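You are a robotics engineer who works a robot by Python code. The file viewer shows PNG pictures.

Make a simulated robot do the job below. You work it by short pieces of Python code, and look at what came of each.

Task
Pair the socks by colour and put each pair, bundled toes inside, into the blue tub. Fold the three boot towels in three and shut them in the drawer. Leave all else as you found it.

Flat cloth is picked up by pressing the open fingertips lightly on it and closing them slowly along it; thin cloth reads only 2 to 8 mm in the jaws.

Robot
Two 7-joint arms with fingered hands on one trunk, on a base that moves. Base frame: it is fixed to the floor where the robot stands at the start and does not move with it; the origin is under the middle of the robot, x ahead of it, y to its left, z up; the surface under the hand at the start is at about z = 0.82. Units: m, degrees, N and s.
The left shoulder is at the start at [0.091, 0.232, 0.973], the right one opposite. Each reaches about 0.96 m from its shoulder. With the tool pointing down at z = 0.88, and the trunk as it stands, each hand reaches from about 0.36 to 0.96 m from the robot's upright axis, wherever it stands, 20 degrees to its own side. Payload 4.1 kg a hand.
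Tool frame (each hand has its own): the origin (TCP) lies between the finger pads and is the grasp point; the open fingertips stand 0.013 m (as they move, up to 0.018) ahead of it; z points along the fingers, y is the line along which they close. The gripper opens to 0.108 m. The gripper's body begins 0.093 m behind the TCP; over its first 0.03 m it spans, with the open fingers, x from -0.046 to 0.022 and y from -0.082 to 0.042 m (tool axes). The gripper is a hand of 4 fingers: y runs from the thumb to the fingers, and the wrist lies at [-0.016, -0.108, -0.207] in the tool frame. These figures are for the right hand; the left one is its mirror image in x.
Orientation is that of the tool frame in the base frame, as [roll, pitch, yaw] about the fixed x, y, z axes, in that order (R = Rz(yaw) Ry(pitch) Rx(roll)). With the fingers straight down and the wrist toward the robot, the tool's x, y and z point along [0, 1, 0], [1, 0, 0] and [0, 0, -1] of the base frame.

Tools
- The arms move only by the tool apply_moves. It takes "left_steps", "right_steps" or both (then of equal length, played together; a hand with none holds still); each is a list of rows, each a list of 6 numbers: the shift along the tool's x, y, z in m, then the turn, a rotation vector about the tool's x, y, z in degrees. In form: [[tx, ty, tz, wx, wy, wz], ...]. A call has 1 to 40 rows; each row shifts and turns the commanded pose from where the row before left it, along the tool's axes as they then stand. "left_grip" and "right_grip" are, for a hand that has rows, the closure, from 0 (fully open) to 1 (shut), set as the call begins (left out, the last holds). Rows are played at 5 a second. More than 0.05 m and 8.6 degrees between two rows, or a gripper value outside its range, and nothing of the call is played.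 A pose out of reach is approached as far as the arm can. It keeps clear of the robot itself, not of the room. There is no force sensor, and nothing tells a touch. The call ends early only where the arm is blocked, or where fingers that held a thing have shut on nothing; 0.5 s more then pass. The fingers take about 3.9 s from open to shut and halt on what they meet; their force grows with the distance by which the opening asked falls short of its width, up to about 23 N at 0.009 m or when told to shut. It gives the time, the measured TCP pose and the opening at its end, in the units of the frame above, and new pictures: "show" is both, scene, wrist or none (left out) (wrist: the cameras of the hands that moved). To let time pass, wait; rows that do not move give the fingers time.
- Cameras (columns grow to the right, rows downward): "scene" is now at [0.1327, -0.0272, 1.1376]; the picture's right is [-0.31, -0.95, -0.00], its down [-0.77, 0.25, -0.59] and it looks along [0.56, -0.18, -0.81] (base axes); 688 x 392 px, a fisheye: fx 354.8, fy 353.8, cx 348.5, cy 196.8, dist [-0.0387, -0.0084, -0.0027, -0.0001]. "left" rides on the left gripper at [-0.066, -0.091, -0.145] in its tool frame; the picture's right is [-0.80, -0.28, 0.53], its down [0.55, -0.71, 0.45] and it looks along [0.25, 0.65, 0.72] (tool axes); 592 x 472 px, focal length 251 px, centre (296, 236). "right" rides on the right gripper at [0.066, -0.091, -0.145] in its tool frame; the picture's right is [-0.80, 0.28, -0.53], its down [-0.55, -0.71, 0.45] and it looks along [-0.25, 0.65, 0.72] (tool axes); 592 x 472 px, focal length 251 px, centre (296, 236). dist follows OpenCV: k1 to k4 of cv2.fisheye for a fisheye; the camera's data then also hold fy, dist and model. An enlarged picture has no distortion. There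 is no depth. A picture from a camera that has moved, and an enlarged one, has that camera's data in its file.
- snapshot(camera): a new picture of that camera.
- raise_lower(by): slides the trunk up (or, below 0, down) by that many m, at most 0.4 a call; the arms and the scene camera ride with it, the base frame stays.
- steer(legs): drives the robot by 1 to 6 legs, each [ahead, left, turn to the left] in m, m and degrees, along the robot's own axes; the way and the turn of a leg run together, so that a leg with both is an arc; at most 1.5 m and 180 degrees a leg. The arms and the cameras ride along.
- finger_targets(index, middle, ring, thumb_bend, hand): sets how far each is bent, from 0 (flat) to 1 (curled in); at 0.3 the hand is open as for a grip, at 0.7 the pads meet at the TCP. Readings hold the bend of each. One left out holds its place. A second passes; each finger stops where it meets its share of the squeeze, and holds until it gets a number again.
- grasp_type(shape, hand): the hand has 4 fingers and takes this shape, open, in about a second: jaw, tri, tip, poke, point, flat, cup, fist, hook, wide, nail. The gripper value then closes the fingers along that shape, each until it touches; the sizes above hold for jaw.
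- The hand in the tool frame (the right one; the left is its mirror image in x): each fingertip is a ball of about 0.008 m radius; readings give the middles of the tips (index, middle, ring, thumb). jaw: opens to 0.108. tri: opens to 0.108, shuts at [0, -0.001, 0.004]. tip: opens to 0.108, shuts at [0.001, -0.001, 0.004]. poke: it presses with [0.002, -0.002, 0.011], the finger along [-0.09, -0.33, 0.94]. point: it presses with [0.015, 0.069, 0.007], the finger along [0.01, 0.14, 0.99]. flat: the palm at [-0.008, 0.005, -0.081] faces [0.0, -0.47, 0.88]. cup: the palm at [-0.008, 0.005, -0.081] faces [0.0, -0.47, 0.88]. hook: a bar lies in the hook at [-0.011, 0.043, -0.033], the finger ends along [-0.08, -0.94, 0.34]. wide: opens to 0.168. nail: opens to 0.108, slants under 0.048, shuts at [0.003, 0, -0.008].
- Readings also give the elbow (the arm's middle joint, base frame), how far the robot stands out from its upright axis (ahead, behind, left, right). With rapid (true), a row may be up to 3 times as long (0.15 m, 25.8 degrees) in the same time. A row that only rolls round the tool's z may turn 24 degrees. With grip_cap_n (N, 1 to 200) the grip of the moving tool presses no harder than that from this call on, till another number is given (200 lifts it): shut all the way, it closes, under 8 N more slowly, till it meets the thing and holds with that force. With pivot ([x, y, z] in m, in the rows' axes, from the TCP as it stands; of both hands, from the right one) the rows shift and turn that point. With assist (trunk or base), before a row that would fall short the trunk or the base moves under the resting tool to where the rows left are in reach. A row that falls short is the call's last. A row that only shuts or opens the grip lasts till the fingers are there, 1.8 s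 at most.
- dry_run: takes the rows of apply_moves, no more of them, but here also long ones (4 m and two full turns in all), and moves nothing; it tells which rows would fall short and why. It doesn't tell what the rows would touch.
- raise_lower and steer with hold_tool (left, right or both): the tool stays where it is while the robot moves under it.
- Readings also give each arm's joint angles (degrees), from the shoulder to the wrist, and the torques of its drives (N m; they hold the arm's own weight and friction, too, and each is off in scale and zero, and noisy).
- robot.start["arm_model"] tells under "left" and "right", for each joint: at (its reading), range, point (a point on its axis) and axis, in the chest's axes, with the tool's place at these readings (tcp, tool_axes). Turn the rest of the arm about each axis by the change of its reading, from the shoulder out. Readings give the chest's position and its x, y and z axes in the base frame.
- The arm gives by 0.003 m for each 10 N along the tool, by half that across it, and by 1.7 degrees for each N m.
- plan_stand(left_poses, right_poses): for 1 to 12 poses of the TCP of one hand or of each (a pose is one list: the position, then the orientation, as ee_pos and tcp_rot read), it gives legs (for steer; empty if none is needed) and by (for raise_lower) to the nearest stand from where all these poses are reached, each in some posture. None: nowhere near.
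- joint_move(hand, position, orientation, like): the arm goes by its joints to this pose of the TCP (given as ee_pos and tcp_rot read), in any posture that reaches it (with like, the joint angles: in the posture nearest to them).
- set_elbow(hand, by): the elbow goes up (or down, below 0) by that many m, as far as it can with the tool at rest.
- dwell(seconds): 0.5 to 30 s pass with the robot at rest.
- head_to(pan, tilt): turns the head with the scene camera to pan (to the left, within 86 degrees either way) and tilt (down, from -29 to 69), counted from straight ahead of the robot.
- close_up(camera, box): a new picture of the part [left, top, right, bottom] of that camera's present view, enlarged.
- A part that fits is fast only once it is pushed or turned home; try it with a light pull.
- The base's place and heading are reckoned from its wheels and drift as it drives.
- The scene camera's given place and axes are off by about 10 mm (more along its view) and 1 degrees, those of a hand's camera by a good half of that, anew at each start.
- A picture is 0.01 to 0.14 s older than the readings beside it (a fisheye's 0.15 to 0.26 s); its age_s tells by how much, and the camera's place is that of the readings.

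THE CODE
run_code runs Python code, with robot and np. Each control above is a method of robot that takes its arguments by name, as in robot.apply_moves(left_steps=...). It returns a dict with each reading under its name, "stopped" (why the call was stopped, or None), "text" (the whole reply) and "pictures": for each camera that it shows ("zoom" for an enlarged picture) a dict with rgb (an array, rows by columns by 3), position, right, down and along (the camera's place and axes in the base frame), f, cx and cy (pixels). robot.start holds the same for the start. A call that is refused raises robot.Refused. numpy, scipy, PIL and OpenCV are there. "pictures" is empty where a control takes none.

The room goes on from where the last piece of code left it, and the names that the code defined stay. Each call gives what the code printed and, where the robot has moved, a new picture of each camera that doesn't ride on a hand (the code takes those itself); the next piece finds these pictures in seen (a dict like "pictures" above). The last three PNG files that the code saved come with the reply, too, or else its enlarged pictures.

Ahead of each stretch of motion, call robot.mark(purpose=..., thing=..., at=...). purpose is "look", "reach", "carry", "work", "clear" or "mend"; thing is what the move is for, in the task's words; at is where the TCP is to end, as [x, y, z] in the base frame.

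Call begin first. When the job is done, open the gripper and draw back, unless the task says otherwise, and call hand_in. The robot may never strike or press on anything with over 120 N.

Request:
begin()

```text
The code runs in /workdir/runs/start0.
time: 0.0
left_ee_pos: [0.6737, 0.0218, 0.9247]
left_tcp_rot: [-179.9, 0.0, 90.0]
left_width: 0.1074
left_shape: jaw
left_bend: [0.3, 0.3, 0.3, 0.3]
left_fingertips: [[-0.0097, 0.0611, 0.0032], [0.0096, 0.0616, 0.0037], [0.0283, 0.0607, -0.0002], [0.0071, -0.0609, 0.0011]]
left_joint angles: [100.3, 43.2, -67.0, 83.5, -107.6, 85.4, -118.3]
left_joint torques: [27.76, 11.26, 7.7, -0.49, 0.14, -0.29, -0.33]
left_elbow: [0.44, 0.345, 1.087]
right_ee_pos: [0.5298, -0.4178, 0.9079]
right_tcp_rot: [179.9, -0.1, 90.0]
right_width: 0.1078
right_shape: jaw
right_bend: [0.3, 0.3, 0.3, 0.3]
right_fingertips: [[0.009, 0.0604, 0.0038], [-0.01, 0.0623, 0.0035], [-0.0283, 0.0622, -0.0001], [-0.0071, -0.0609, 0.0019]]
right_joint angles: [1.6, 132.6, -1.7, 128.6, 95.1, -35.9, 50.1]
right_joint torques: [9.09, 12.95, 6.39, -5.19, -1.15, 0.59, -0.03]
right_elbow: [0.098, -0.522, 1.208]
trunk travel left (down, up): [-0.455, 0.485]
robot x, y, heading: [0.0015, 0.0004, 0.0]
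stands out: [0.76, 0.29, 0.42, 0.61]
chest position: [0.0035, -0.0011, 0.9483]
chest axes: [[1.0, 0.0001, -0.0037], [-0.0001, 1.0, 0.0013], [0.0037, -0.0013, 1.0]]
head pan, tilt: [-18.2, 53.4]
at 0 s; pictures: scene
```

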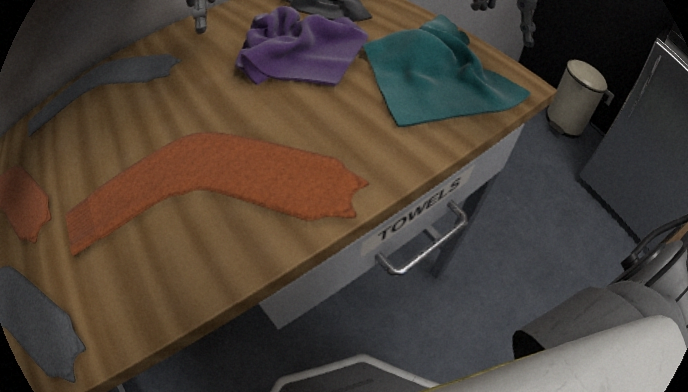

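```python
import json
from PIL import Image
s=robot.start
for k,v in s.items():
    if k=='pictures':
        for c,p in v.items():
            print(c,{kk:(vv if kk!='rgb' else vv.shape) for kk,vv in p.items()})
    elif k!='text': print(k,v)
print([m for m in dir(robot) if not m.startswith('_')])
for c in ['left','right']:
    r=robot.snapshot(camera=c)
    p=r['pictures'][c]
    Image.fromarray(p['rgb']).save(f'{c}0.png')
    print(r['text'])
```

```text
stopped None
time 0.0
left_ee_pos [0.6737, 0.0218, 0.9247]
left_tcp_rot [-179.9, 0.0, 90.0]
left_width 0.1074
left_shape jaw
left_bend [0.3, 0.3, 0.3, 0.3]
left_fingertips [[-0.0097, 0.0611, 0.0032], [0.0096, 0.0616, 0.0037], [0.0283, 0.0607, -0.0002], [0.0071, -0.0609, 0.0011]]
left_joint angles [100.3, 43.2, -67.0, 83.5, -107.6, 85.4, -118.3]
left_joint torques [27.76, 11.26, 7.7, -0.49, 0.14, -0.29, -0.33]
left_elbow [0.44, 0.345, 1.087]
right_ee_pos [0.5298, -0.4178, 0.9079]
right_tcp_rot [179.9, -0.1, 90.0]
right_width 0.1078
right_shape jaw
right_bend [0.3, 0.3, 0.3, 0.3]
right_fingertips [[0.009, 0.0604, 0.0038], [-0.01, 0.0623, 0.0035], [-0.0283, 0.0622, -0.0001], [-0.0071, -0.0609, 0.0019]]
right_joint angles [1.6, 132.6, -1.7, 128.6, 95.1, -35.9, 50.1]
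right_joint torques [9.09, 12.95, 6.39, -5.19, -1.15, 0.59, -0.03]
right_elbow [0.098, -0.522, 1.208]
trunk travel left (down, up) [-0.455, 0.485]
robot x, y, heading [0.0015, 0.0004, 0.0]
stands out [0.76, 0.29, 0.42, 0.61]
chest position [0.0035, -0.0011, 0.9483]
chest axes [[1.0, 0.0001, -0.0037], [-0.0001, 1.0, 0.0013], [0.0037, -0.0013, 1.0]]
head pan, tilt [-18.2, 53.4]
scene {'position': array([ 0.1327, -0.0272,  1.1376]), 'right': array([-3.119e-01, -9.501e-01, -1.000e-04]), 'down': array([-0.7653,  0.2513, -0.5926]), 'along': array([ 0.563 , -0.1848, -0.8055]), 'f': 354.8, 'cx': 348.5, 'cy': 196.8, 'fy': 353.8, 'dist': array([-0.0387, -0.0084, -0.0027, -0.0001]), 'model': 'fisheye', 'age_s': 0.225, 'rgb': (392, 688, 3)}
right {'position': array([ 0.4388, -0.3524,  1.0521]), 'right': array([ 0.2829, -0.7983,  0.5317]), 'down': array([-0.7047, -0.549 , -0.4494]), 'along': array([ 0.6506, -0.2476, -0.7179]), 'f': 250.7, 'cx': 296.0, 'cy': 236.0, 'age_s': 0.051, 'rgb': (472, 592, 3)}
left {'position': array([ 0.5824, -0.0441,  1.07  ]), 'right': array([-0.2829, -0.7979, -0.5324]), 'down': array([-0.7067,  0.5487, -0.4467]), 'along': array([ 0.6485,  0.2498, -0.7191]), 'f': 250.7, 'cx': 296.0, 'cy': 236.0, 'age_s': 0.041, 'rgb': (472, 592, 3)}
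arm_model {'left': {'at': [100.29, 43.19, -67.05, 83.5, -107.57, 85.41, -118.29], 'range': [[-66.0, 170.0], [-23.0, 147.0], [-147.0, 147.0], [2.0, 144.0], [-164.0, 164.0], [-115.0, 115.0], [-172.0, 172.0]], 'point': [[0.0665, 0.1669, 0.0003], [0.0878, 0.2329, 0.0248], [0.1893, 0.2756, 0.0576], [0.4364, 0.3461, 0.1403], [0.5077, 0.2684, 0.1722], [0.5575, 0.0405, 0.1878], [0.5908, 0.0404, 0.1441]], 'axis': [[0.0011, -0.9557, -0.2943], [-0.182, -0.2896, 0.9397], [-0.8833, -0.3717, -0.2856], [0.3361, -0.0773, -0.9387], [-0.4248, 0.8771, -0.2243], [0.6999, 0.4753, 0.5331], [-0.6064, 0.001, 0.7952]], 'slides': [False, False, False, False, False, False, False], 'tcp': [0.6669, 0.024, -0.0185], 'tool_axes': [[-0.0006, 1.0, -0.0017], [1.0, 0.0006, 0.0057], [0.0057, -0.0017, -1.0]]}, 'right': {'at': [1.65, 132.56, -1.69, 128.58, 95.12, -35.87, 50.15], 'range': [[-66.0, 170.0], [-23.0, 147.0], [-147.0, 147.0], [2.0, 144.0], [-164.0, 164.0], [-115.0, 115.0], [-172.0, 172.0]], 'point': [[0.0665, -0.1644, 0.0008], [0.0672, -0.238, 0.0009], [0.0655, -0.3225, 0.0786], [0.093, -0.5201, 0.2604], [0.1959, -0.4909, 0.2335], [0.4131, -0.4317, 0.1708], [0.4466, -0.4317, 0.1271]], 'axis': [[-0.0011, -0.955, 0.2967], [-0.9995, -0.0085, -0.0311], [-0.0148, -0.7357, 0.6771], [0.0009, 0.6772, 0.7358], [0.7909, 0.4498, -0.4149], [0.6094, -0.6404, 0.4674], [0.6084, -0.0003, -0.7937]], 'slides': [False, False, False, False, False, False, False], 'tcp': [0.5231, -0.4156, -0.0353], 'tool_axes': [[-0.0002, 1.0, -0.0006], [1.0, 0.0002, 0.0082], [0.0082, -0.0006, -1.0]]}}
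['Refused', 'start']
taken
taken
at 0 s; pictures: left0.png, right0.png
```

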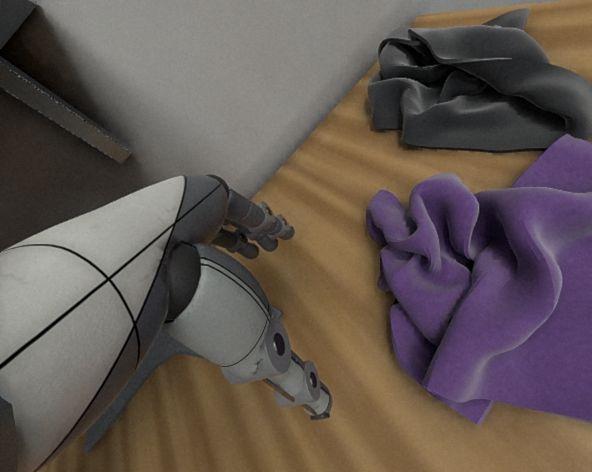

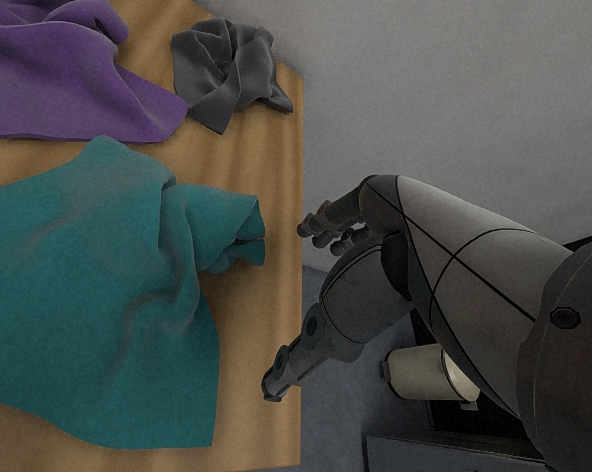

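```python
import pickle
def save(p,name,scale=1):
    im=Image.fromarray(p['rgb'])
    if scale!=1: im=im.resize((int(im.width*scale),int(im.height*scale)),Image.LANCZOS)
    im.save(name)
P={}
P['s0']=robot.start['pictures']['scene']
robot.mark(purpose="look",thing="socks and blue tub",at=[0.6737,0.0218,0.9247])
r=robot.head_to(pan=35,tilt=42)
P['s1']=r['pictures']['scene']; save(P['s1'],'s1.png',2)
print(r['text'])
```

```text
time: 1.6
left_ee_pos: [0.6739, 0.0218, 0.9249]
left_tcp_rot: [-179.9, -0.1, 90.0]
left_width: 0.1074
left_shape: jaw
left_bend: [0.3, 0.3, 0.3, 0.3]
left_fingertips: [[-0.0097, 0.0611, 0.0032], [0.0096, 0.0616, 0.0037], [0.0283, 0.0607, -0.0002], [0.0071, -0.0609, 0.0011]]
left_joint angles: [100.3, 43.1, -67.1, 83.4, -107.5, 85.5, -118.4]
left_joint torques: [26.94, 10.59, 8.31, -1.62, 0.05, -0.45, -0.43]
left_elbow: [0.44, 0.344, 1.088]
right_ee_pos: [0.5293, -0.418, 0.9076]
right_tcp_rot: [-180.0, -0.2, 90.0]
right_width: 0.1078
right_shape: jaw
right_bend: [0.3, 0.3, 0.3, 0.3]
right_fingertips: [[0.009, 0.0604, 0.0038], [-0.01, 0.0623, 0.0035], [-0.0283, 0.0622, -0.0001], [-0.0071, -0.0609, 0.0019]]
right_joint angles: [1.8, 132.5, -1.8, 128.6, 95.2, -36.0, 50.0]
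right_joint torques: [8.55, 13.04, 6.89, -5.6, -1.15, 0.56, -0.04]
right_elbow: [0.097, -0.522, 1.207]
trunk travel left (down, up): [-0.455, 0.485]
robot x, y, heading: [0.0015, 0.0004, 0.0]
stands out: [0.76, 0.29, 0.42, 0.61]
chest position: [0.0035, -0.0011, 0.9483]
chest axes: [[1.0, 0.0001, -0.0036], [-0.0001, 1.0, 0.0013], [0.0036, -0.0013, 1.0]]
head pan, tilt: [35.0, 42.1]
at 2 s; pictures: scene, s1.png
```

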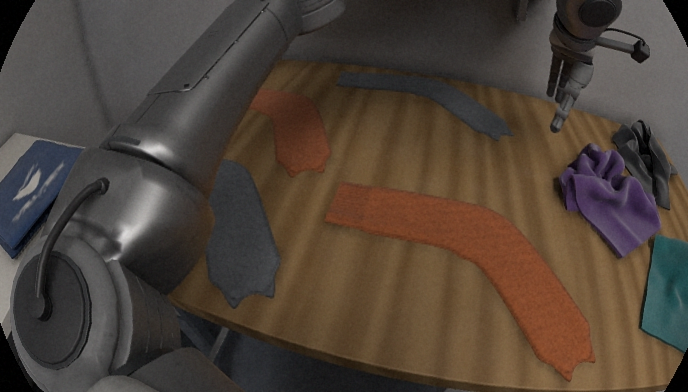

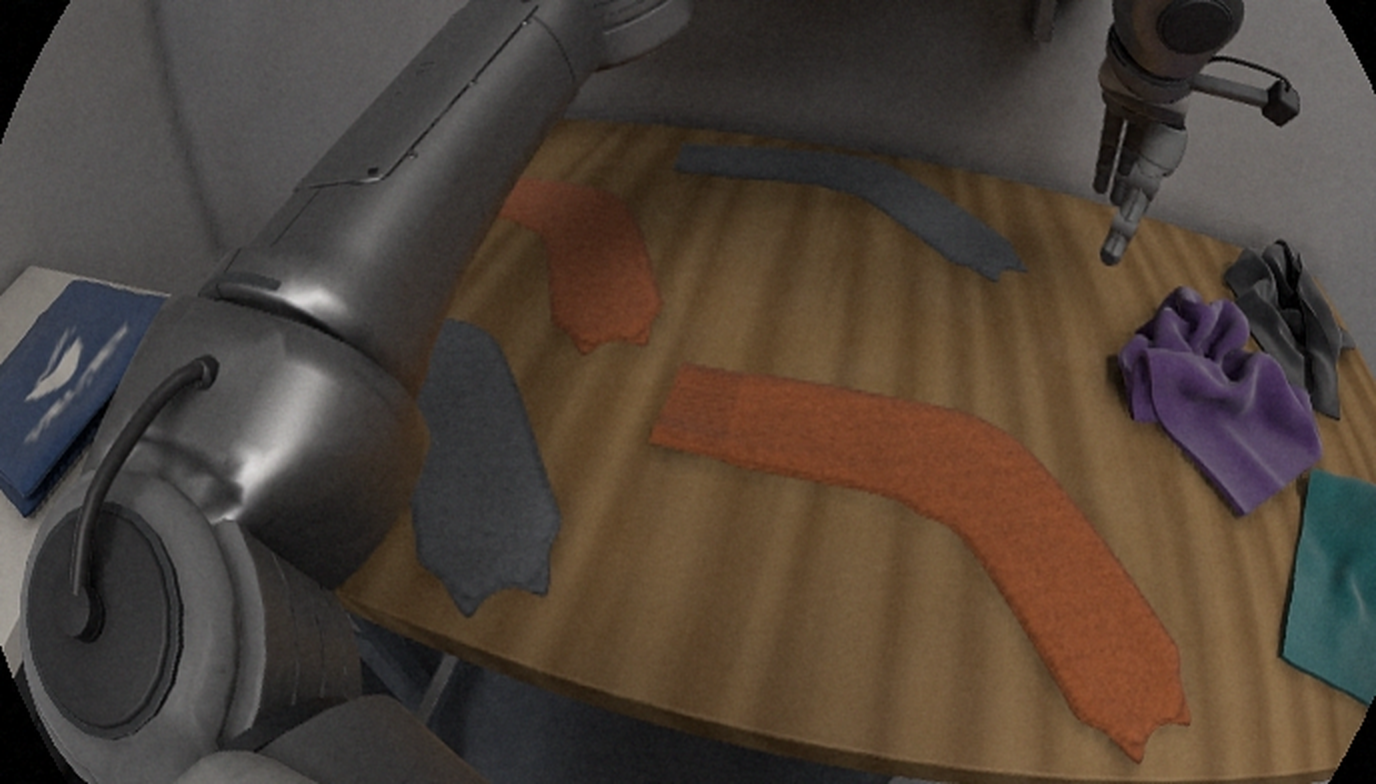

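```python
import cv2
def proj(p,X):
    X=np.atleast_2d(np.asarray(X,float))-p['position']
    x=X@p['right'];y=X@p['down'];z=X@p['along']
    if p.get('model')=='fisheye':
        r=np.hypot(x,y);th=np.arctan2(r,z);k=p['dist']
        td=th*(1+k[0]*th**2+k[1]*th**4+k[2]*th**6+k[3]*th**8)
        s=td/np.maximum(r,1e-9)
        u=p['f']*x*s+p['cx'];v=p.get('fy',p['f'])*y*s+p['cy']
        bad=th>1.35
    else:
        u=p['f']*x/z+p['cx'];v=p['f']*y/z+p['cy'];bad=z<=0.01
    u=np.where(bad,-1e4,u);v=np.where(bad,-1e4,v)
    return np.stack([u,v],-1)
def ray(p,uv):
    u,v=uv
    a=(u-p['cx'])/p['f'];b=(v-p['cy'])/p.get('fy',p['f'])
    if p.get('model')=='fisheye':
        td=np.hypot(a,b);th=td;k=p['dist']
        for i in range(20): th=td/(1+k[0]*th**2+k[1]*th**4+k[2]*th**6+k[3]*th**8)
        d=np.array([a/max(td,1e-9)*np.sin(th),b/max(td,1e-9)*np.sin(th),np.cos(th)])
    else: d=np.array([a,b,1.])
    d=d[0]*p['right']+d[1]*p['down']+d[2]*p['along']
    return d/np.linalg.norm(d)
def hit(p,uv,z):
    d=ray(p,uv);return p['position']+d*(z-p['position'][2])/d[2]
def tri(obs):
    A=np.zeros((3,3));b=np.zeros(3)
    for p,uv in obs:
        d=ray(p,uv);M=np.eye(3)-np.outer(d,d);A+=M;b+=M@p['position']
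    X=np.linalg.solve(A,b)
    return X,[np.round(proj(p,X)[0]-uv,1) for p,uv in obs]
def ortho(p,z,xr=(0.1,1.0),yr=(-0.6,0.8),res=1000,grid=0.1,name=None,gain=1.3,pts=()):
    H=int(round((xr[1]-xr[0])*res));W=int(round((yr[1]-yr[0])*res))
    xs=xr[1]-(np.arange(H)+.5)/res;ys=yr[1]-(np.arange(W)+.5)/res
    X,Y=np.meshgrid(xs,ys,indexing='ij')
    uv=proj(p,np.stack([X.ravel(),Y.ravel(),np.full(X.size,z)],1)).reshape(H,W,2).astype(np.float32)
    im=cv2.remap(np.ascontiguousarray(p['rgb']),uv[...,0],uv[...,1],cv2.INTER_CUBIC)
    im=np.clip(im*gain,0,255).astype(np.uint8)
    raw=im.copy()
    if grid:
        ov=im.copy()
        for x in np.arange(np.ceil(xr[0]/grid)*grid,xr[1]+1e-6,grid):
            r=int((xr[1]-x)*res);cv2.line(ov,(0,r),(W,r),(255,255,255),1)
        for y in np.arange(np.ceil(yr[0]/grid)*grid,yr[1]+1e-6,grid):
            c=int((yr[1]-y)*res);cv2.line(ov,(c,0),(c,H),(255,255,255),1)
        im=cv2.addWeighted(im,0.72,ov,0.28,0)
        for x in np.arange(np.ceil(xr[0]/grid)*grid,xr[1]+1e-6,grid):
            r=int((xr[1]-x)*res);cv2.putText(im,'%.2f'%x,(2,r-2),0,0.42,(255,255,0),1)
        for y in np.arange(np.ceil(yr[0]/grid)*grid,yr[1]+1e-6,grid):
            c=int((yr[1]-y)*res);cv2.putText(im,'%.2f'%y,(c+2,H-4),0,0.42,(255,255,0),1)
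    for q in pts:
        cv2.circle(im,(int((yr[1]-q[1])*res),int((xr[1]-q[0])*res)),4,(255,0,0),1)
    if name: Image.fromarray(im).save(name)
    return raw
r=robot.head_to(pan=0,tilt=12)
P['s2']=r['pictures']['scene']; save(P['s2'],'s2.png',2)
```

```text
at 3 s; pictures: scene, s2.png
```

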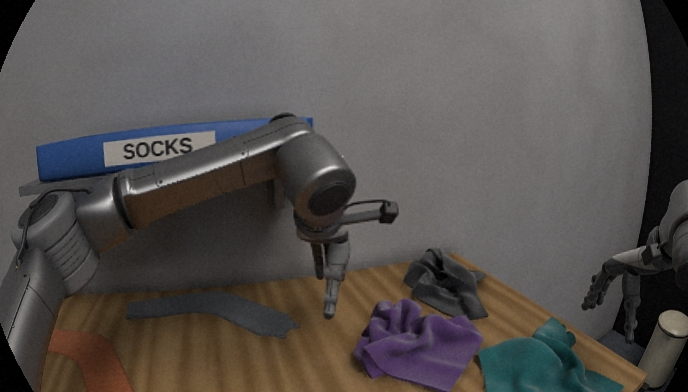

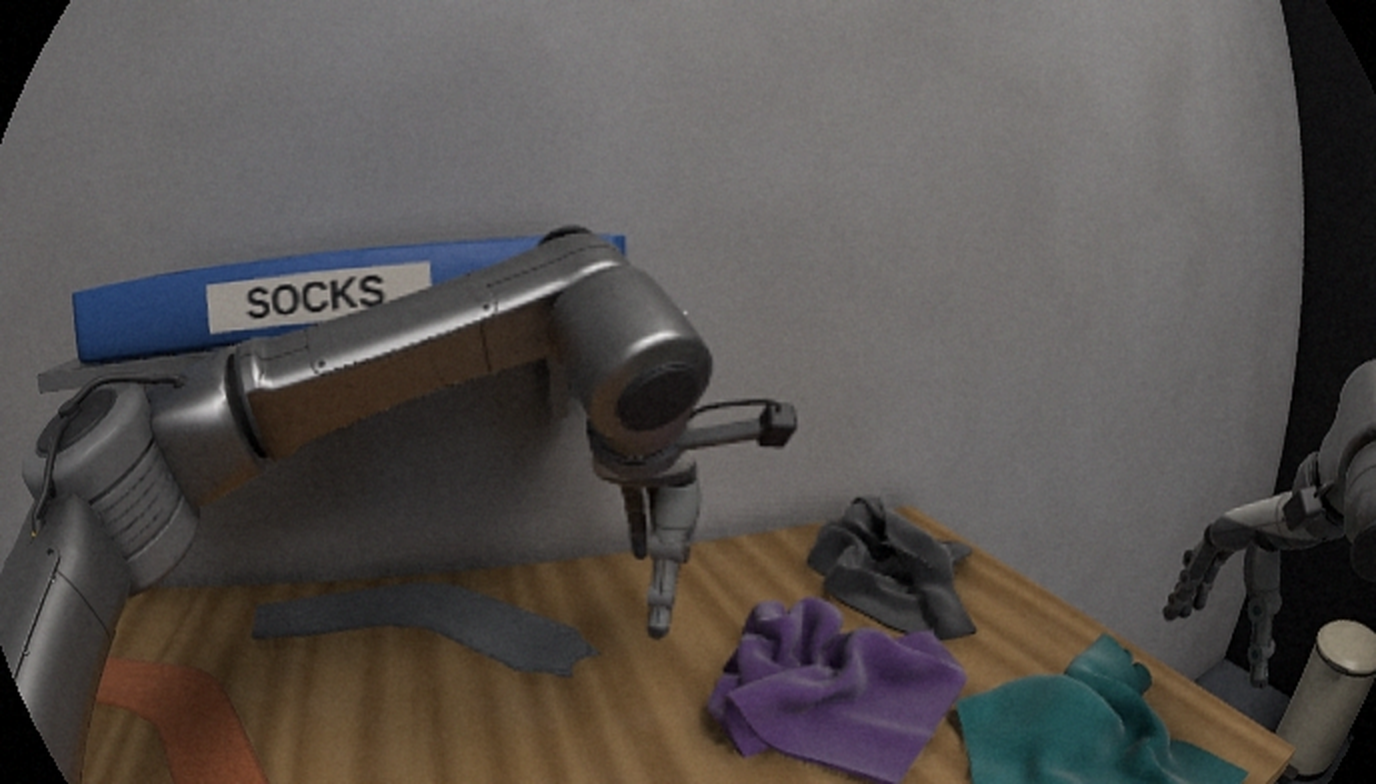

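```python
ortho(P['s0'],0.82,xr=(0.0,1.15),yr=(-0.6,0.8),name='o0.png',res=800)
ortho(P['s1'],0.82,xr=(0.0,1.15),yr=(-0.6,0.8),name='o1.png',res=800)
ortho(P['s2'],0.82,xr=(0.0,1.15),yr=(-0.6,0.8),name='o2.png',res=800)
```

```text
at 3 s; pictures: o0.png, o1.png, o2.png
```

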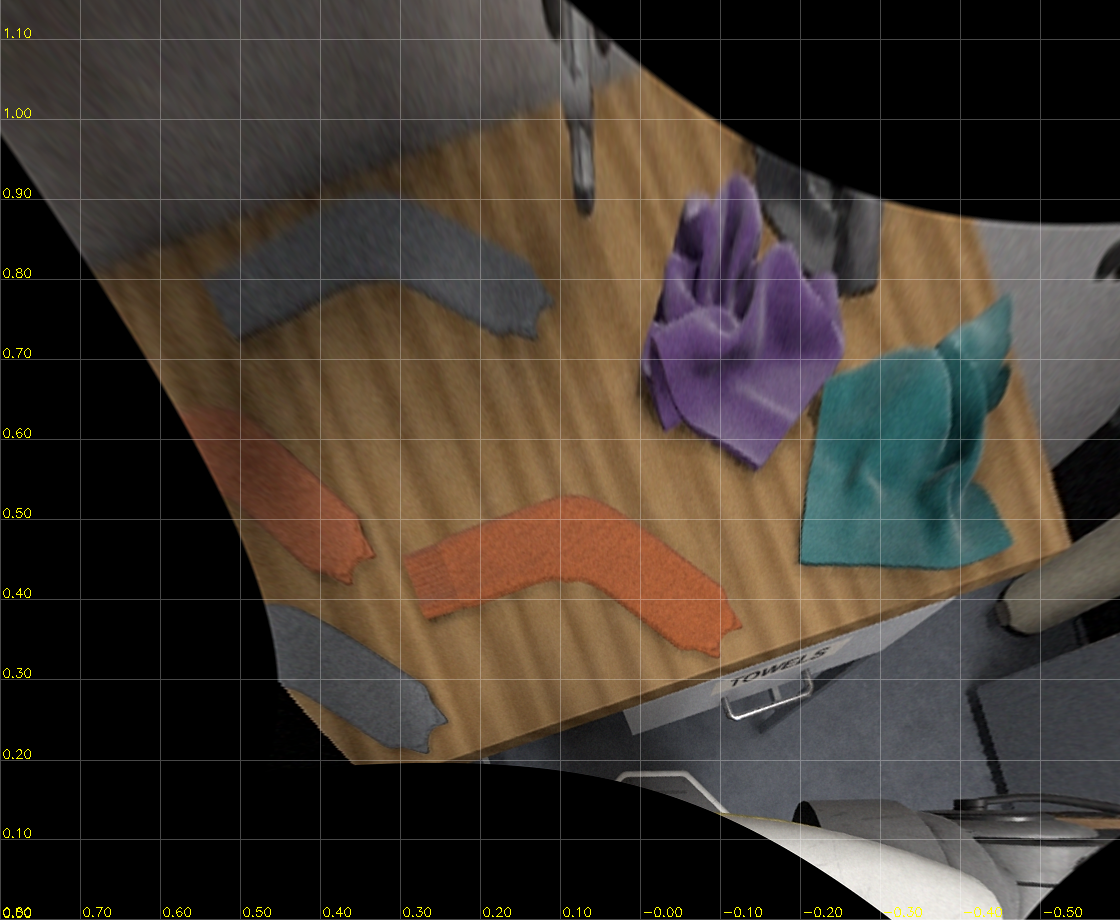

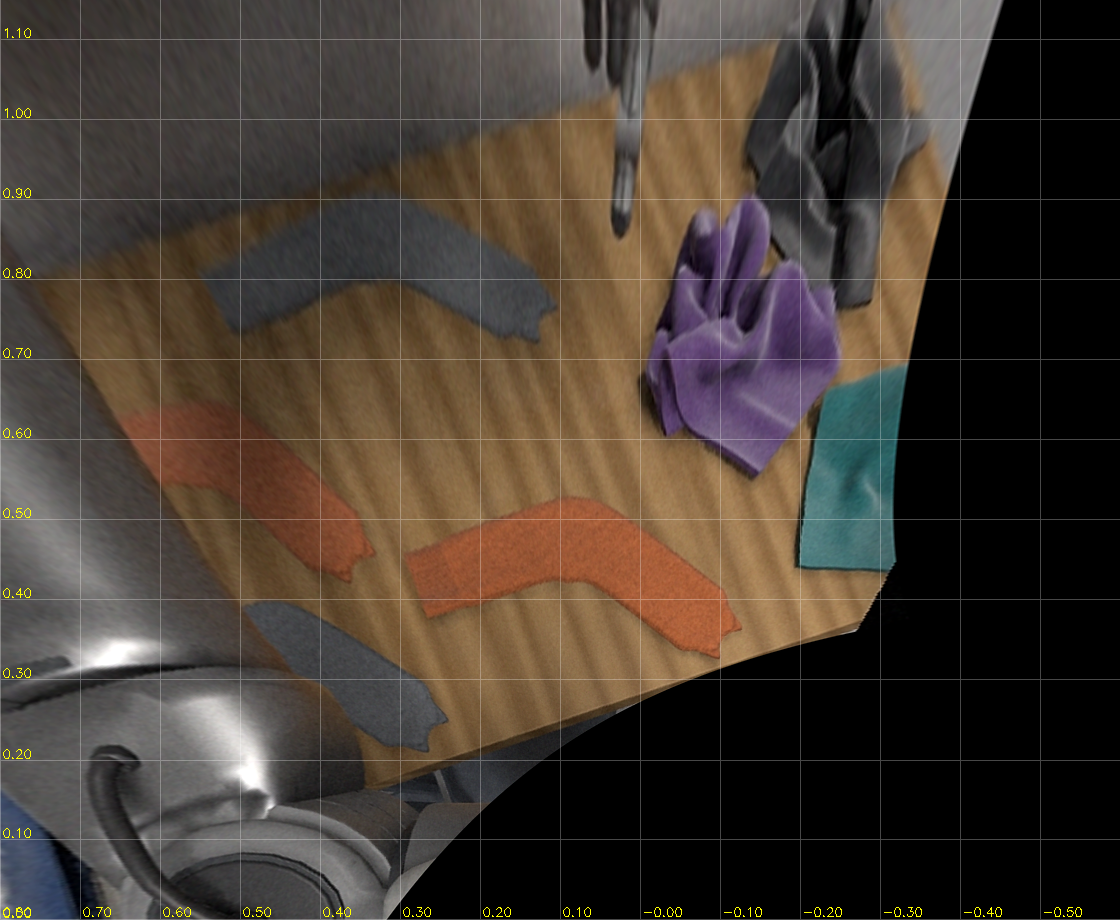

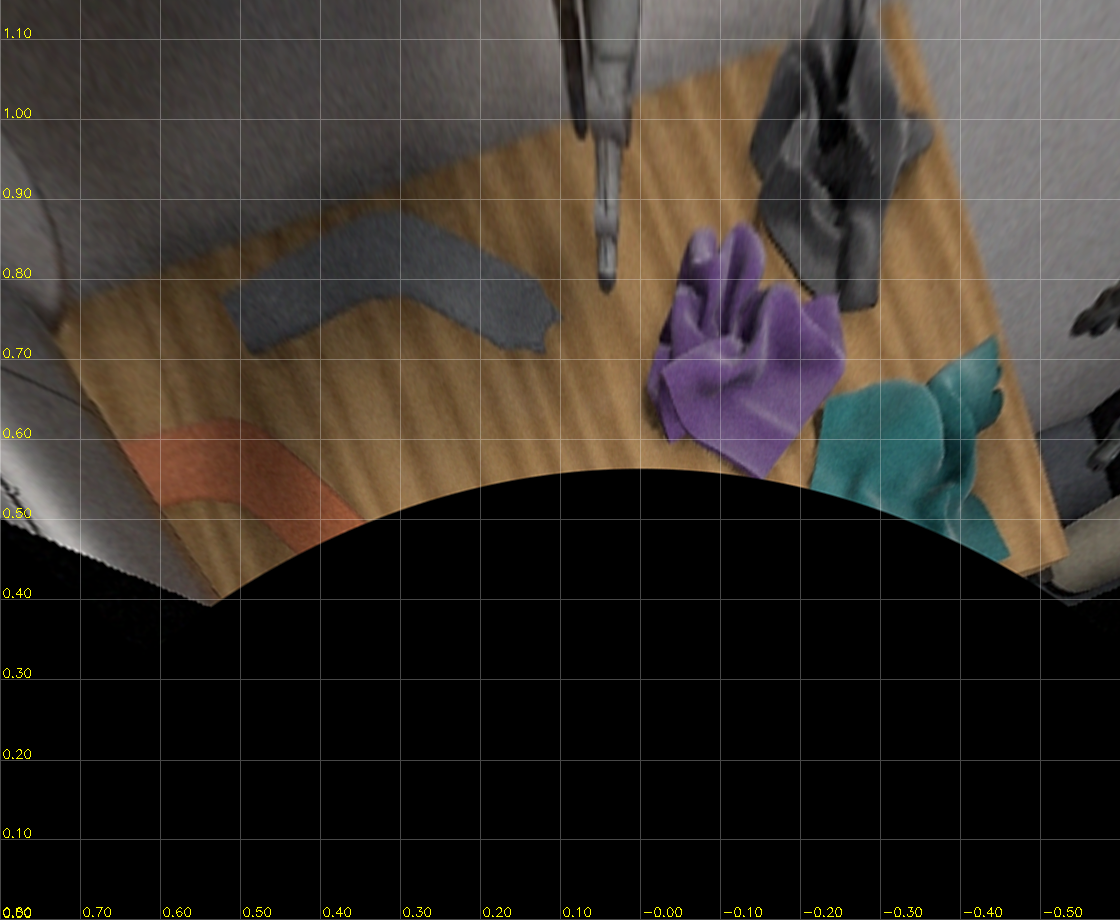

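```python
P['l0']=robot.snapshot(camera='left')['pictures']['left']
P['r0']=robot.snapshot(camera='right')['pictures']['right']
z=robot.close_up(camera='scene',box=[0,90,360,300])['pictures']['zoom'];P['z2']=z;save(z,'z2.png')
print({k:(v if k!='rgb' else v.shape) for k,v in z.items()})
z=robot.close_up(camera='left',box=[0,0,260,220])['pictures']['zoom'];P['zl']=z;save(z,'zl.png')
print({k:(v if k!='rgb' else v.shape) for k,v in z.items()})
X,e=tri([(P['s2'],(280,208)),(P['l0'],(127,158))]);print(X,e)
th=np.radians(18.2);A=np.array([np.cos(th),np.sin(th),0]);Lf=np.array([-np.sin(th),np.cos(th),0])
print(X@A,X@Lf)
```

```text
{'position': array([ 0.1624, -0.0014,  1.2097]), 'right': array([ 0.0011, -1.    , -0.0013]), 'down': array([-0.2113,  0.001 , -0.9774]), 'along': array([ 0.9774,  0.0013, -0.2113]), 'f': 362.1, 'cx': 675.7, 'cy': 348.1, 'age_s': 0.221, 'rgb': (688, 688, 3)}
{'position': array([ 0.5828, -0.0441,  1.0701]), 'right': array([-0.2834, -0.7974, -0.5329]), 'down': array([-0.7072,  0.5491, -0.4454]), 'along': array([ 0.6477,  0.2507, -0.7195]), 'f': 537.9, 'cx': 635.1, 'cy': 506.3, 'age_s': 0.037, 'rgb': (472, 592, 3)}
[0.93089772 0.15633061 1.00740708] [array([-0.4,  4.4]), array([-6.9, -6.5])]
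0.9331543198068183 -0.14224215514510608
at 3 s; pictures: z2.png, zl.png
```

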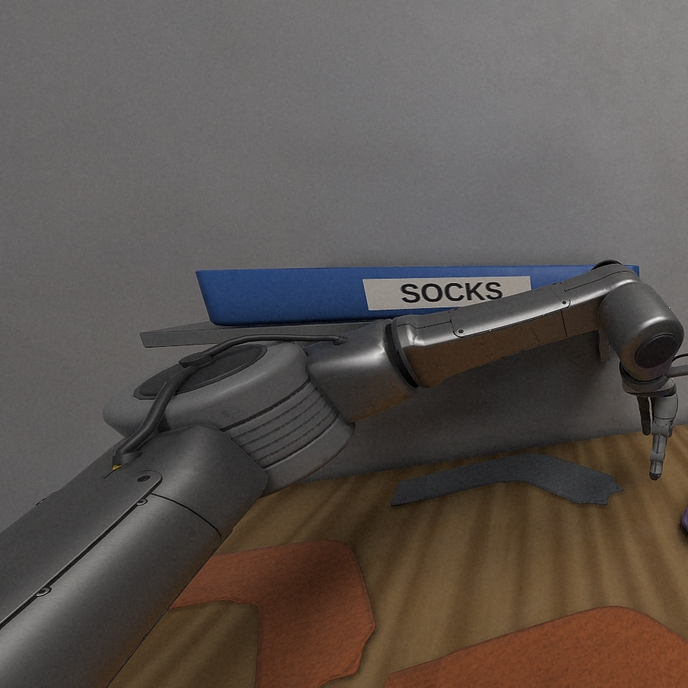

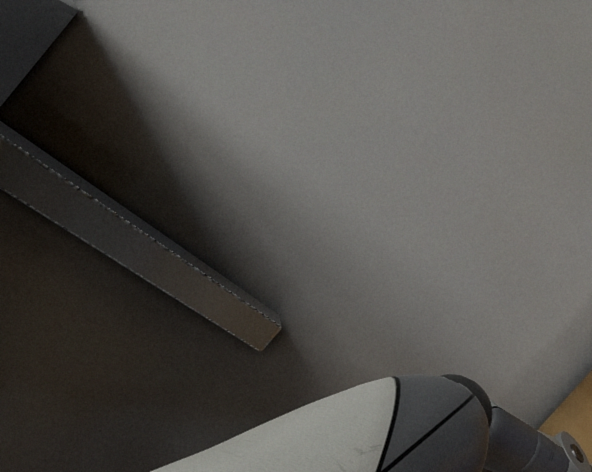

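```python
from scipy.spatial.transform import Rotation as Rot, Slerp
from scipy.interpolate import PchipInterpolator
np.set_printoptions(precision=4,suppress=True,linewidth=170)
TH=np.radians(18.2)
def RT(): return Rot.from_euler('z',TH).as_matrix()
def B(t): return RT()@np.asarray(t,float)      # table-aligned -> base
def T(b): return RT().T@np.asarray(b,float)
R0=np.array([[0,1,0],[1,0,0],[0,0,-1.]]).T
def ori(yaw=0,tilt=0,roll=0):
    # yaw: thumb->fingers line from table 'ahead' (CCW); tilt>0: fingers point forward (along tool y); roll about tool y
    return RT()@Rot.from_euler('z',yaw,degrees=True).as_matrix()@R0@Rot.from_euler('x',-tilt,degrees=True).as_matrix()@Rot.from_euler('y',roll,degrees=True).as_matrix()
LAST=dict(robot.start); CMD={}
def meas(h): return np.array(LAST[h+'_ee_pos']),Rot.from_euler('xyz',LAST[h+'_tcp_rot'],degrees=True).as_matrix()
def upd(r,sync=False):
    for k,v in r.items():
        if k not in('pictures','text'): LAST[k]=v
    if sync:
        for h in('left','right'): CMD[h]=meas(h)
    return r
upd(r,True)
def status(hs=('left','right')):
    print('t',LAST['time'],'stopped',LAST['stopped'])
    for h in hs:
        p,R=meas(h);c=CMD[h]
        print(' ',h,'T',T(p),'err mm',np.round(T(p-c[0])*1000,1),'deg',round(np.degrees(Rot.from_matrix(c[1].T@R).magnitude()),1),'w',LAST[h+'_width'],'elbowT',T(LAST[h+'_elbow']).round(2),'q',LAST[h+'_joint angles'])
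def plan(keys,v=0.04,w=7.5,n=None,ease=True,start=None):
    # keys: {hand:[(posT,R or None),...]}
    K={}
    for h,ks in keys.items():
        l=[(start or CMD)[h]]
        for p,R in ks: l.append((l[-1][0] if p is None else B(p),l[-1][1] if R is None else R))
        K[h]=l
    m=len(next(iter(K.values())))
    c=[0]
    for i in range(1,m):
        c.append(c[-1]+max(1e-3,max(max(np.linalg.norm(l[i][0]-l[i-1][0])/v,np.degrees(Rot.from_matrix(l[i-1][1].T@l[i][1]).magnitude())/w) for l in K.values())))
    c=np.array(c);N=n or max(1,int(np.ceil(c[-1]+(1.2 if ease and c[-1]>1.5 else 0))))
    while True:
        sp=np.ones(N)
        if ease and N>=3: sp[0]=0.55;sp[-1]=0.45
        if ease and N>=8: sp[1]=0.9;sp[-2]=0.8
        s=np.minimum(np.cumsum(sp)/sp.sum()*c[-1],c[-1])
        out={};ok=True
        for h,l in K.items():
            ps=PchipInterpolator(c,np.array([x[0] for x in l]))(s)
            Rs=Slerp(c,Rot.from_matrix(np.array([x[1] for x in l])))(s).as_matrix()
            out[h]=list(zip(ps,Rs))
            rw=np.array(rows(l[0],out[h]))
            if np.linalg.norm(rw[:,:3],axis=1).max()>0.049 or np.linalg.norm(rw[:,3:],axis=1).max()>8.5: ok=False
        if ok: return out
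        N+=1
def rows(c,poses):
    p,R=c;o=[]
    for q,Q in poses:
        o.append([float(x) for x in list(R.T@(q-p))+list(np.degrees(Rot.from_matrix(R.T@Q).as_rotvec()))]);p,R=q,Q
    return o
def dry(pl):
    a={h+'_steps':rows(CMD[h],ps) for h,ps in pl.items()}
    r=robot.dry_run(**a);print('dry:',r['text']);return r
def play(pl,grip=None,show=None,quiet=False,**kw):
    N=len(next(iter(pl.values())));r=None
    for i in range(0,N,40):
        a={h+'_steps':rows(CMD[h],ps[i:i+40]) for h,ps in pl.items()}
        if grip and i==0:
            for h,g in grip.items(): a[h+'_grip']=float(g)
        if show and i+40>=N: a['show']=show
        r=upd(robot.apply_moves(**a,**kw))
        for h,ps in pl.items(): CMD[h]=ps[i:i+40][-1]
        if r['stopped']:
            print('STOPPED',r['text'])
            for h in pl: CMD[h]=meas(h)
            break
    if not quiet: status(tuple(pl))
    return r
def go(left=None,right=None,grip=None,show=None,v=0.04,w=7.5,n=None,ease=True,quiet=False,**kw):
    keys={h:k for h,k in(('left',left),('right',right)) if k is not None}
    return play(plan(keys,v,w,n,ease),grip,show,quiet,**kw)
def mark(purpose,thing,t): robot.mark(purpose=purpose,thing=thing,at=[round(float(x),3) for x in B(t)])
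print(T(CMD['left'][0]),T(CMD['right'][0]), ori(-18.2)[:,1], ori(0,20)[:,2])
pl=plan({'left':[(T([0.56,0.16,0.95]),ori(-18.2)),(T([0.42,0.42,0.95]),ori(-18.2))]})
dry(pl)
```

```text
[ 0.647  -0.1897  0.9248] [ 0.3723 -0.5624  0.9076] [1. 0. 0.] [ 0.3249  0.1068 -0.9397]
dry: every row is in reach
left fingertips at the last pose, as now bent (base frame): [[0.479, 0.412, 0.945], [0.48, 0.431, 0.945], [0.48, 0.449, 0.949], [0.357, 0.428, 0.947]]
at 3 s; pictures: scene
```

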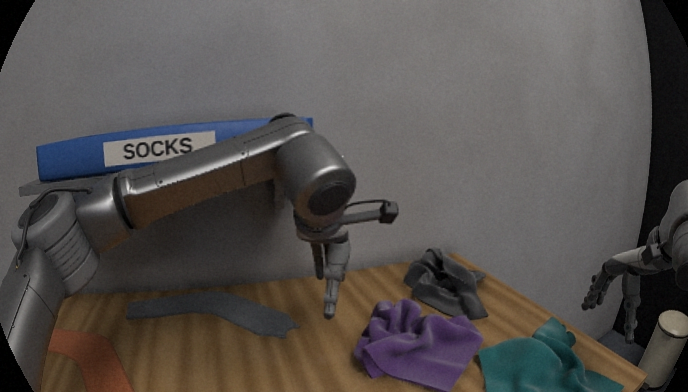

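```python
CAL=[]  # (picture, readings)
CAL.append((P['s0'],dict(robot.start)));CAL.append((P['s2'],dict(LAST)));CAL.append((P['s1'],dict(LAST)))
mark('reach','socks',T([0.42,0.42,0.95]))
play(pl)
robot.mark(purpose='look',thing='socks and blue tub',at=[0.42,0.42,1.2])
upd(robot.raise_lower(by=0.25),True);status()
r=upd(robot.steer(legs=[[-0.07,-0.01,18.2]]),True);status();print(LAST['robot x, y, heading'],LAST['stands out'])
P['s3']=r['pictures']['scene'];CAL.append((P['s3'],dict(LAST)))
r=upd(robot.head_to(pan=0,tilt=45));P['s4']=r['pictures']['scene'];CAL.append((P['s4'],dict(LAST)))
save(P['s3'],'s3.png',2);save(P['s4'],'s4.png',2)
```

```text
t 7.0 stopped None
  left T [0.5286 0.269  0.949 ] err mm [-1.6  1.2 -1. ] deg 0.2 w 0.1074 elbowT [0.2  0.55 1.1 ] q [82.3, 123.3, -63.3, 121.0, -74.9, 64.8, -157.3]
t 10.7 stopped None
  left T [0.5294 0.2694 1.1992] err mm [0. 0. 0.] deg 0.0 w 0.1074 elbowT [0.2  0.55 1.35] q [82.4, 123.2, -63.4, 120.9, -74.8, 64.9, -157.4]
  right T [ 0.3733 -0.5615  1.1582] err mm [0. 0. 0.] deg 0.0 w 0.1078 elbowT [-0.07 -0.53  1.46] q [0.9, 132.5, -1.1, 128.2, 95.5, -35.9, 49.8]
t 12.2 stopped None
  left T [0.3473 0.4258 1.1983] err mm [0. 0. 0.] deg 0.0 w 0.1074 elbowT [-0.06  0.59  1.35] q [82.4, 123.2, -63.4, 120.9, -74.9, 64.9, -157.3]
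  right T [ 0.4659 -0.4105  1.1571] err mm [0. 0. 0.] deg 0.0 w 0.1078 elbowT [ 0.04 -0.52  1.46] q [0.7, 132.6, -0.9, 128.2, 95.4, -35.9, 49.9]
[-0.0647, -0.0212, 18.7] [0.61, 0.29, 0.66, 0.6]
at 14 s; pictures: scene, s3.png, s4.png
```

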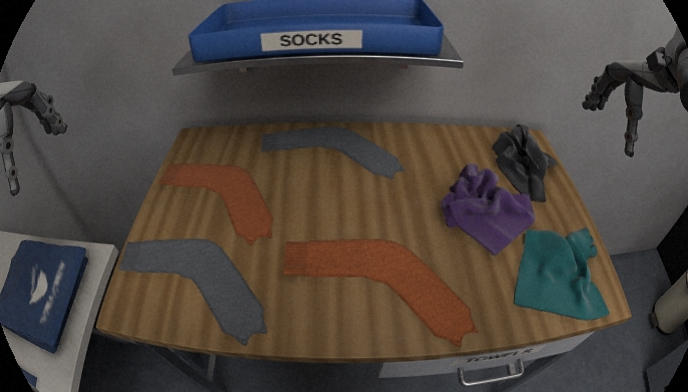

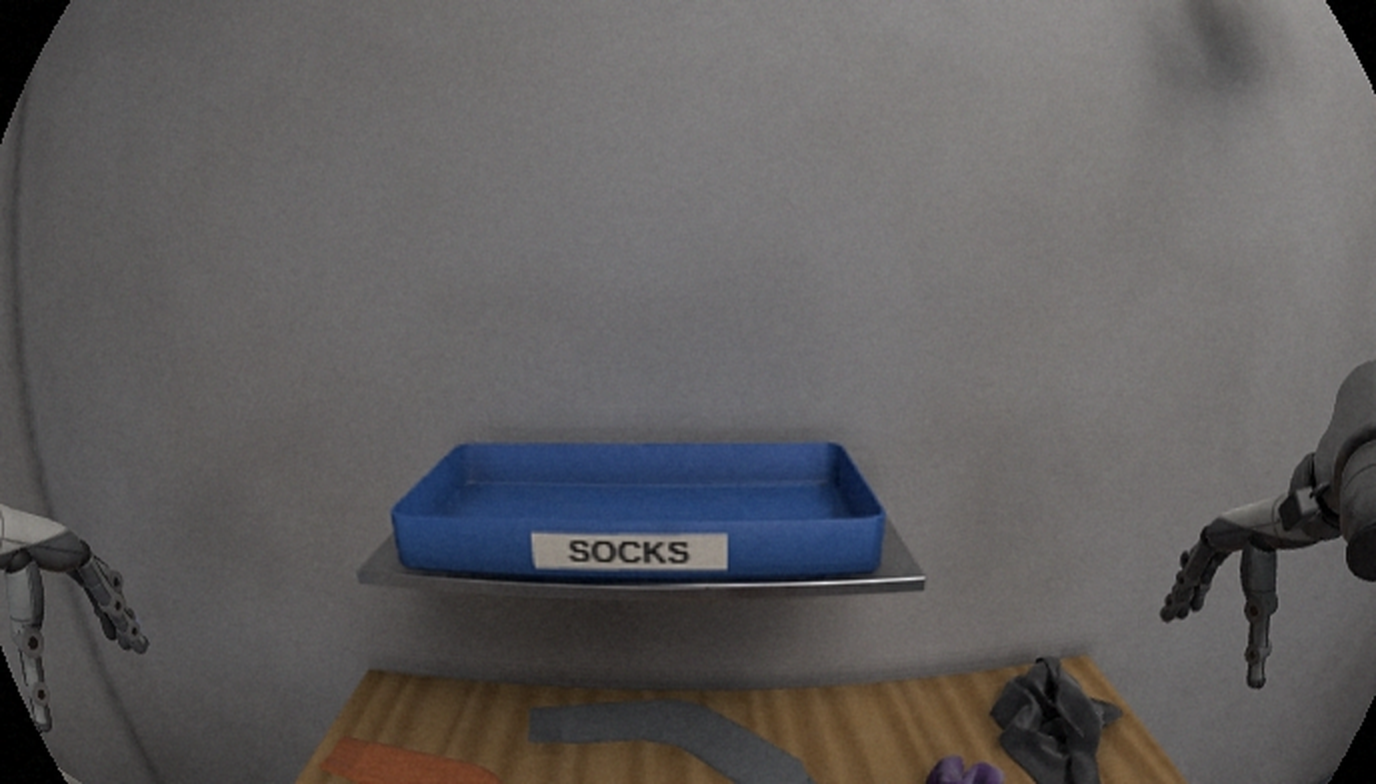

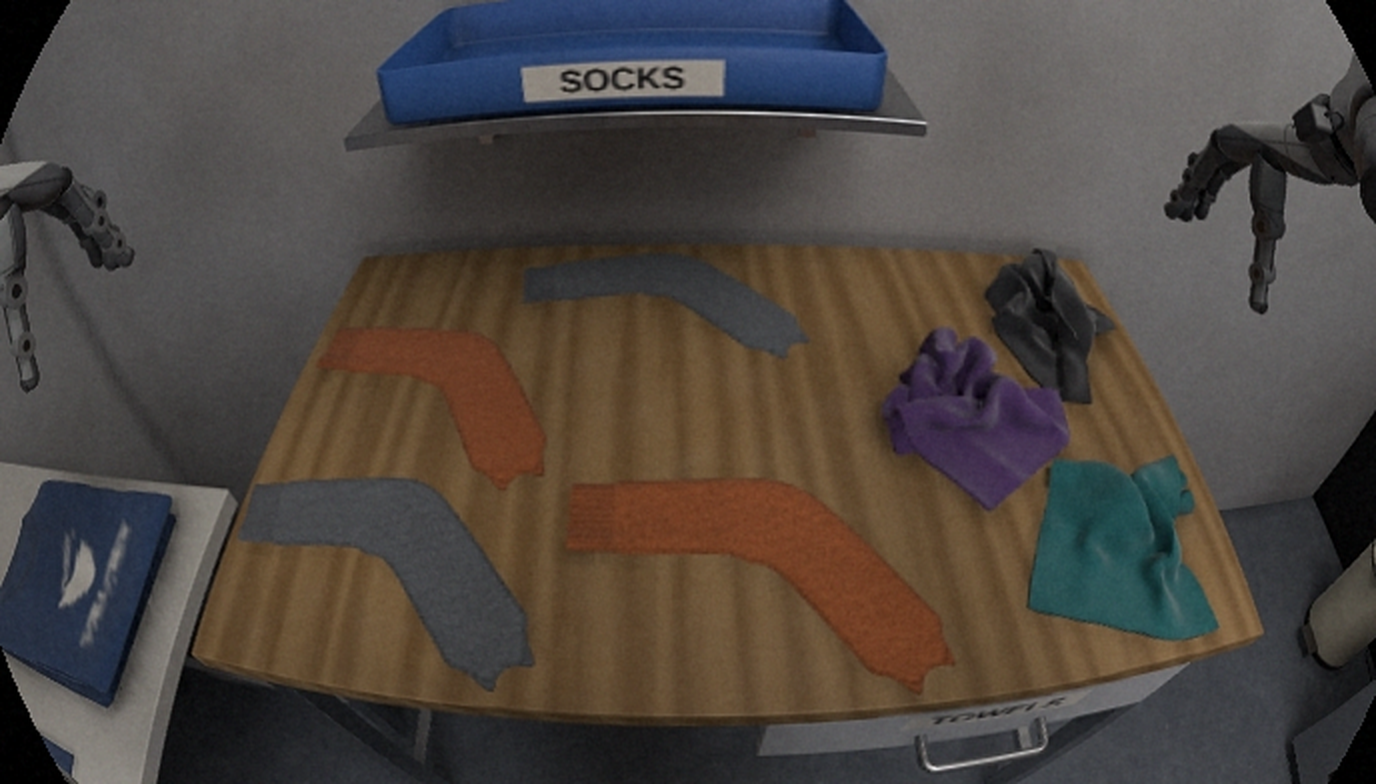

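```python
def tips(rd,h):
    p=np.array(rd[h+'_ee_pos']);R=Rot.from_euler('xyz',rd[h+'_tcp_rot'],degrees=True).as_matrix()
    return p+np.array(rd[h+'_fingertips'])@R.T
def tipcrops(cal,name,fix=lambda p:p):
    tiles=[];info=[]
    for i,(p,rd) in enumerate(cal):
        for h in('left','right'):
            uv=proj(fix(p),tips(rd,h));u,v=uv[3]
            H,W=p['rgb'].shape[:2]
            if 3<u<W-3 and 3<v<H-3:
                x0,y0=int(u)-20,int(v)-24
                im=np.array(Image.fromarray(np.clip(p['rgb']*1.7,0,255).astype(np.uint8)).crop((x0,y0,x0+40,y0+40)).resize((320,320),Image.BICUBIC))
                cv2.circle(im,(int((u-x0+.0)*8),int((v-y0+.0)*8)),3,(255,0,0),-1)
                cv2.putText(im,f'{i} {h} {x0},{y0}',(3,14),0,0.5,(255,255,0),1)
                tiles.append(im);info.append((i,h,x0,y0,u.round(1),v.round(1)))
    while len(tiles)%4: tiles.append(np.zeros((320,320,3),np.uint8))
    Image.fromarray(np.vstack([np.hstack(tiles[i:i+4]) for i in range(0,len(tiles),4)])).save(name);print(info)
tipcrops(CAL,'tips.png')
def topview(p,z=0.82,ar=(0.2,1.05),lr=(-0.7,0.7),res=900,name='top.png',grid=0.1,gain=1.35,pts=()):
    q=dict(p)
    for k in('position','right','down','along'): q[k]=T(p[k])
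    return ortho(q,z,ar,lr,res,grid,name,gain,pts)
topview(P['s4'])
```

```text
[(0, 'left', 185, 13, np.float64(205.6), np.float64(37.8)), (0, 'right', 508, 28, np.float64(528.1), np.float64(52.5)), (1, 'left', 308, 296, np.float64(328.6), np.float64(320.7)), (1, 'right', 605, 323, np.float64(625.3), np.float64(347.7)), (2, 'left', 534, 113, np.float64(554.7), np.float64(137.8)), (3, 'left', 4, 335, np.float64(24.1), np.float64(359.3)), (3, 'right', 604, 323, np.float64(624.4), np.float64(347.5)), (4, 'left', 0, 166, np.float64(20.7), np.float64(190.8)), (4, 'right', 607, 135, np.float64(627.2), np.float64(159.8))]
at 14 s; pictures: tips.png, top.png
```

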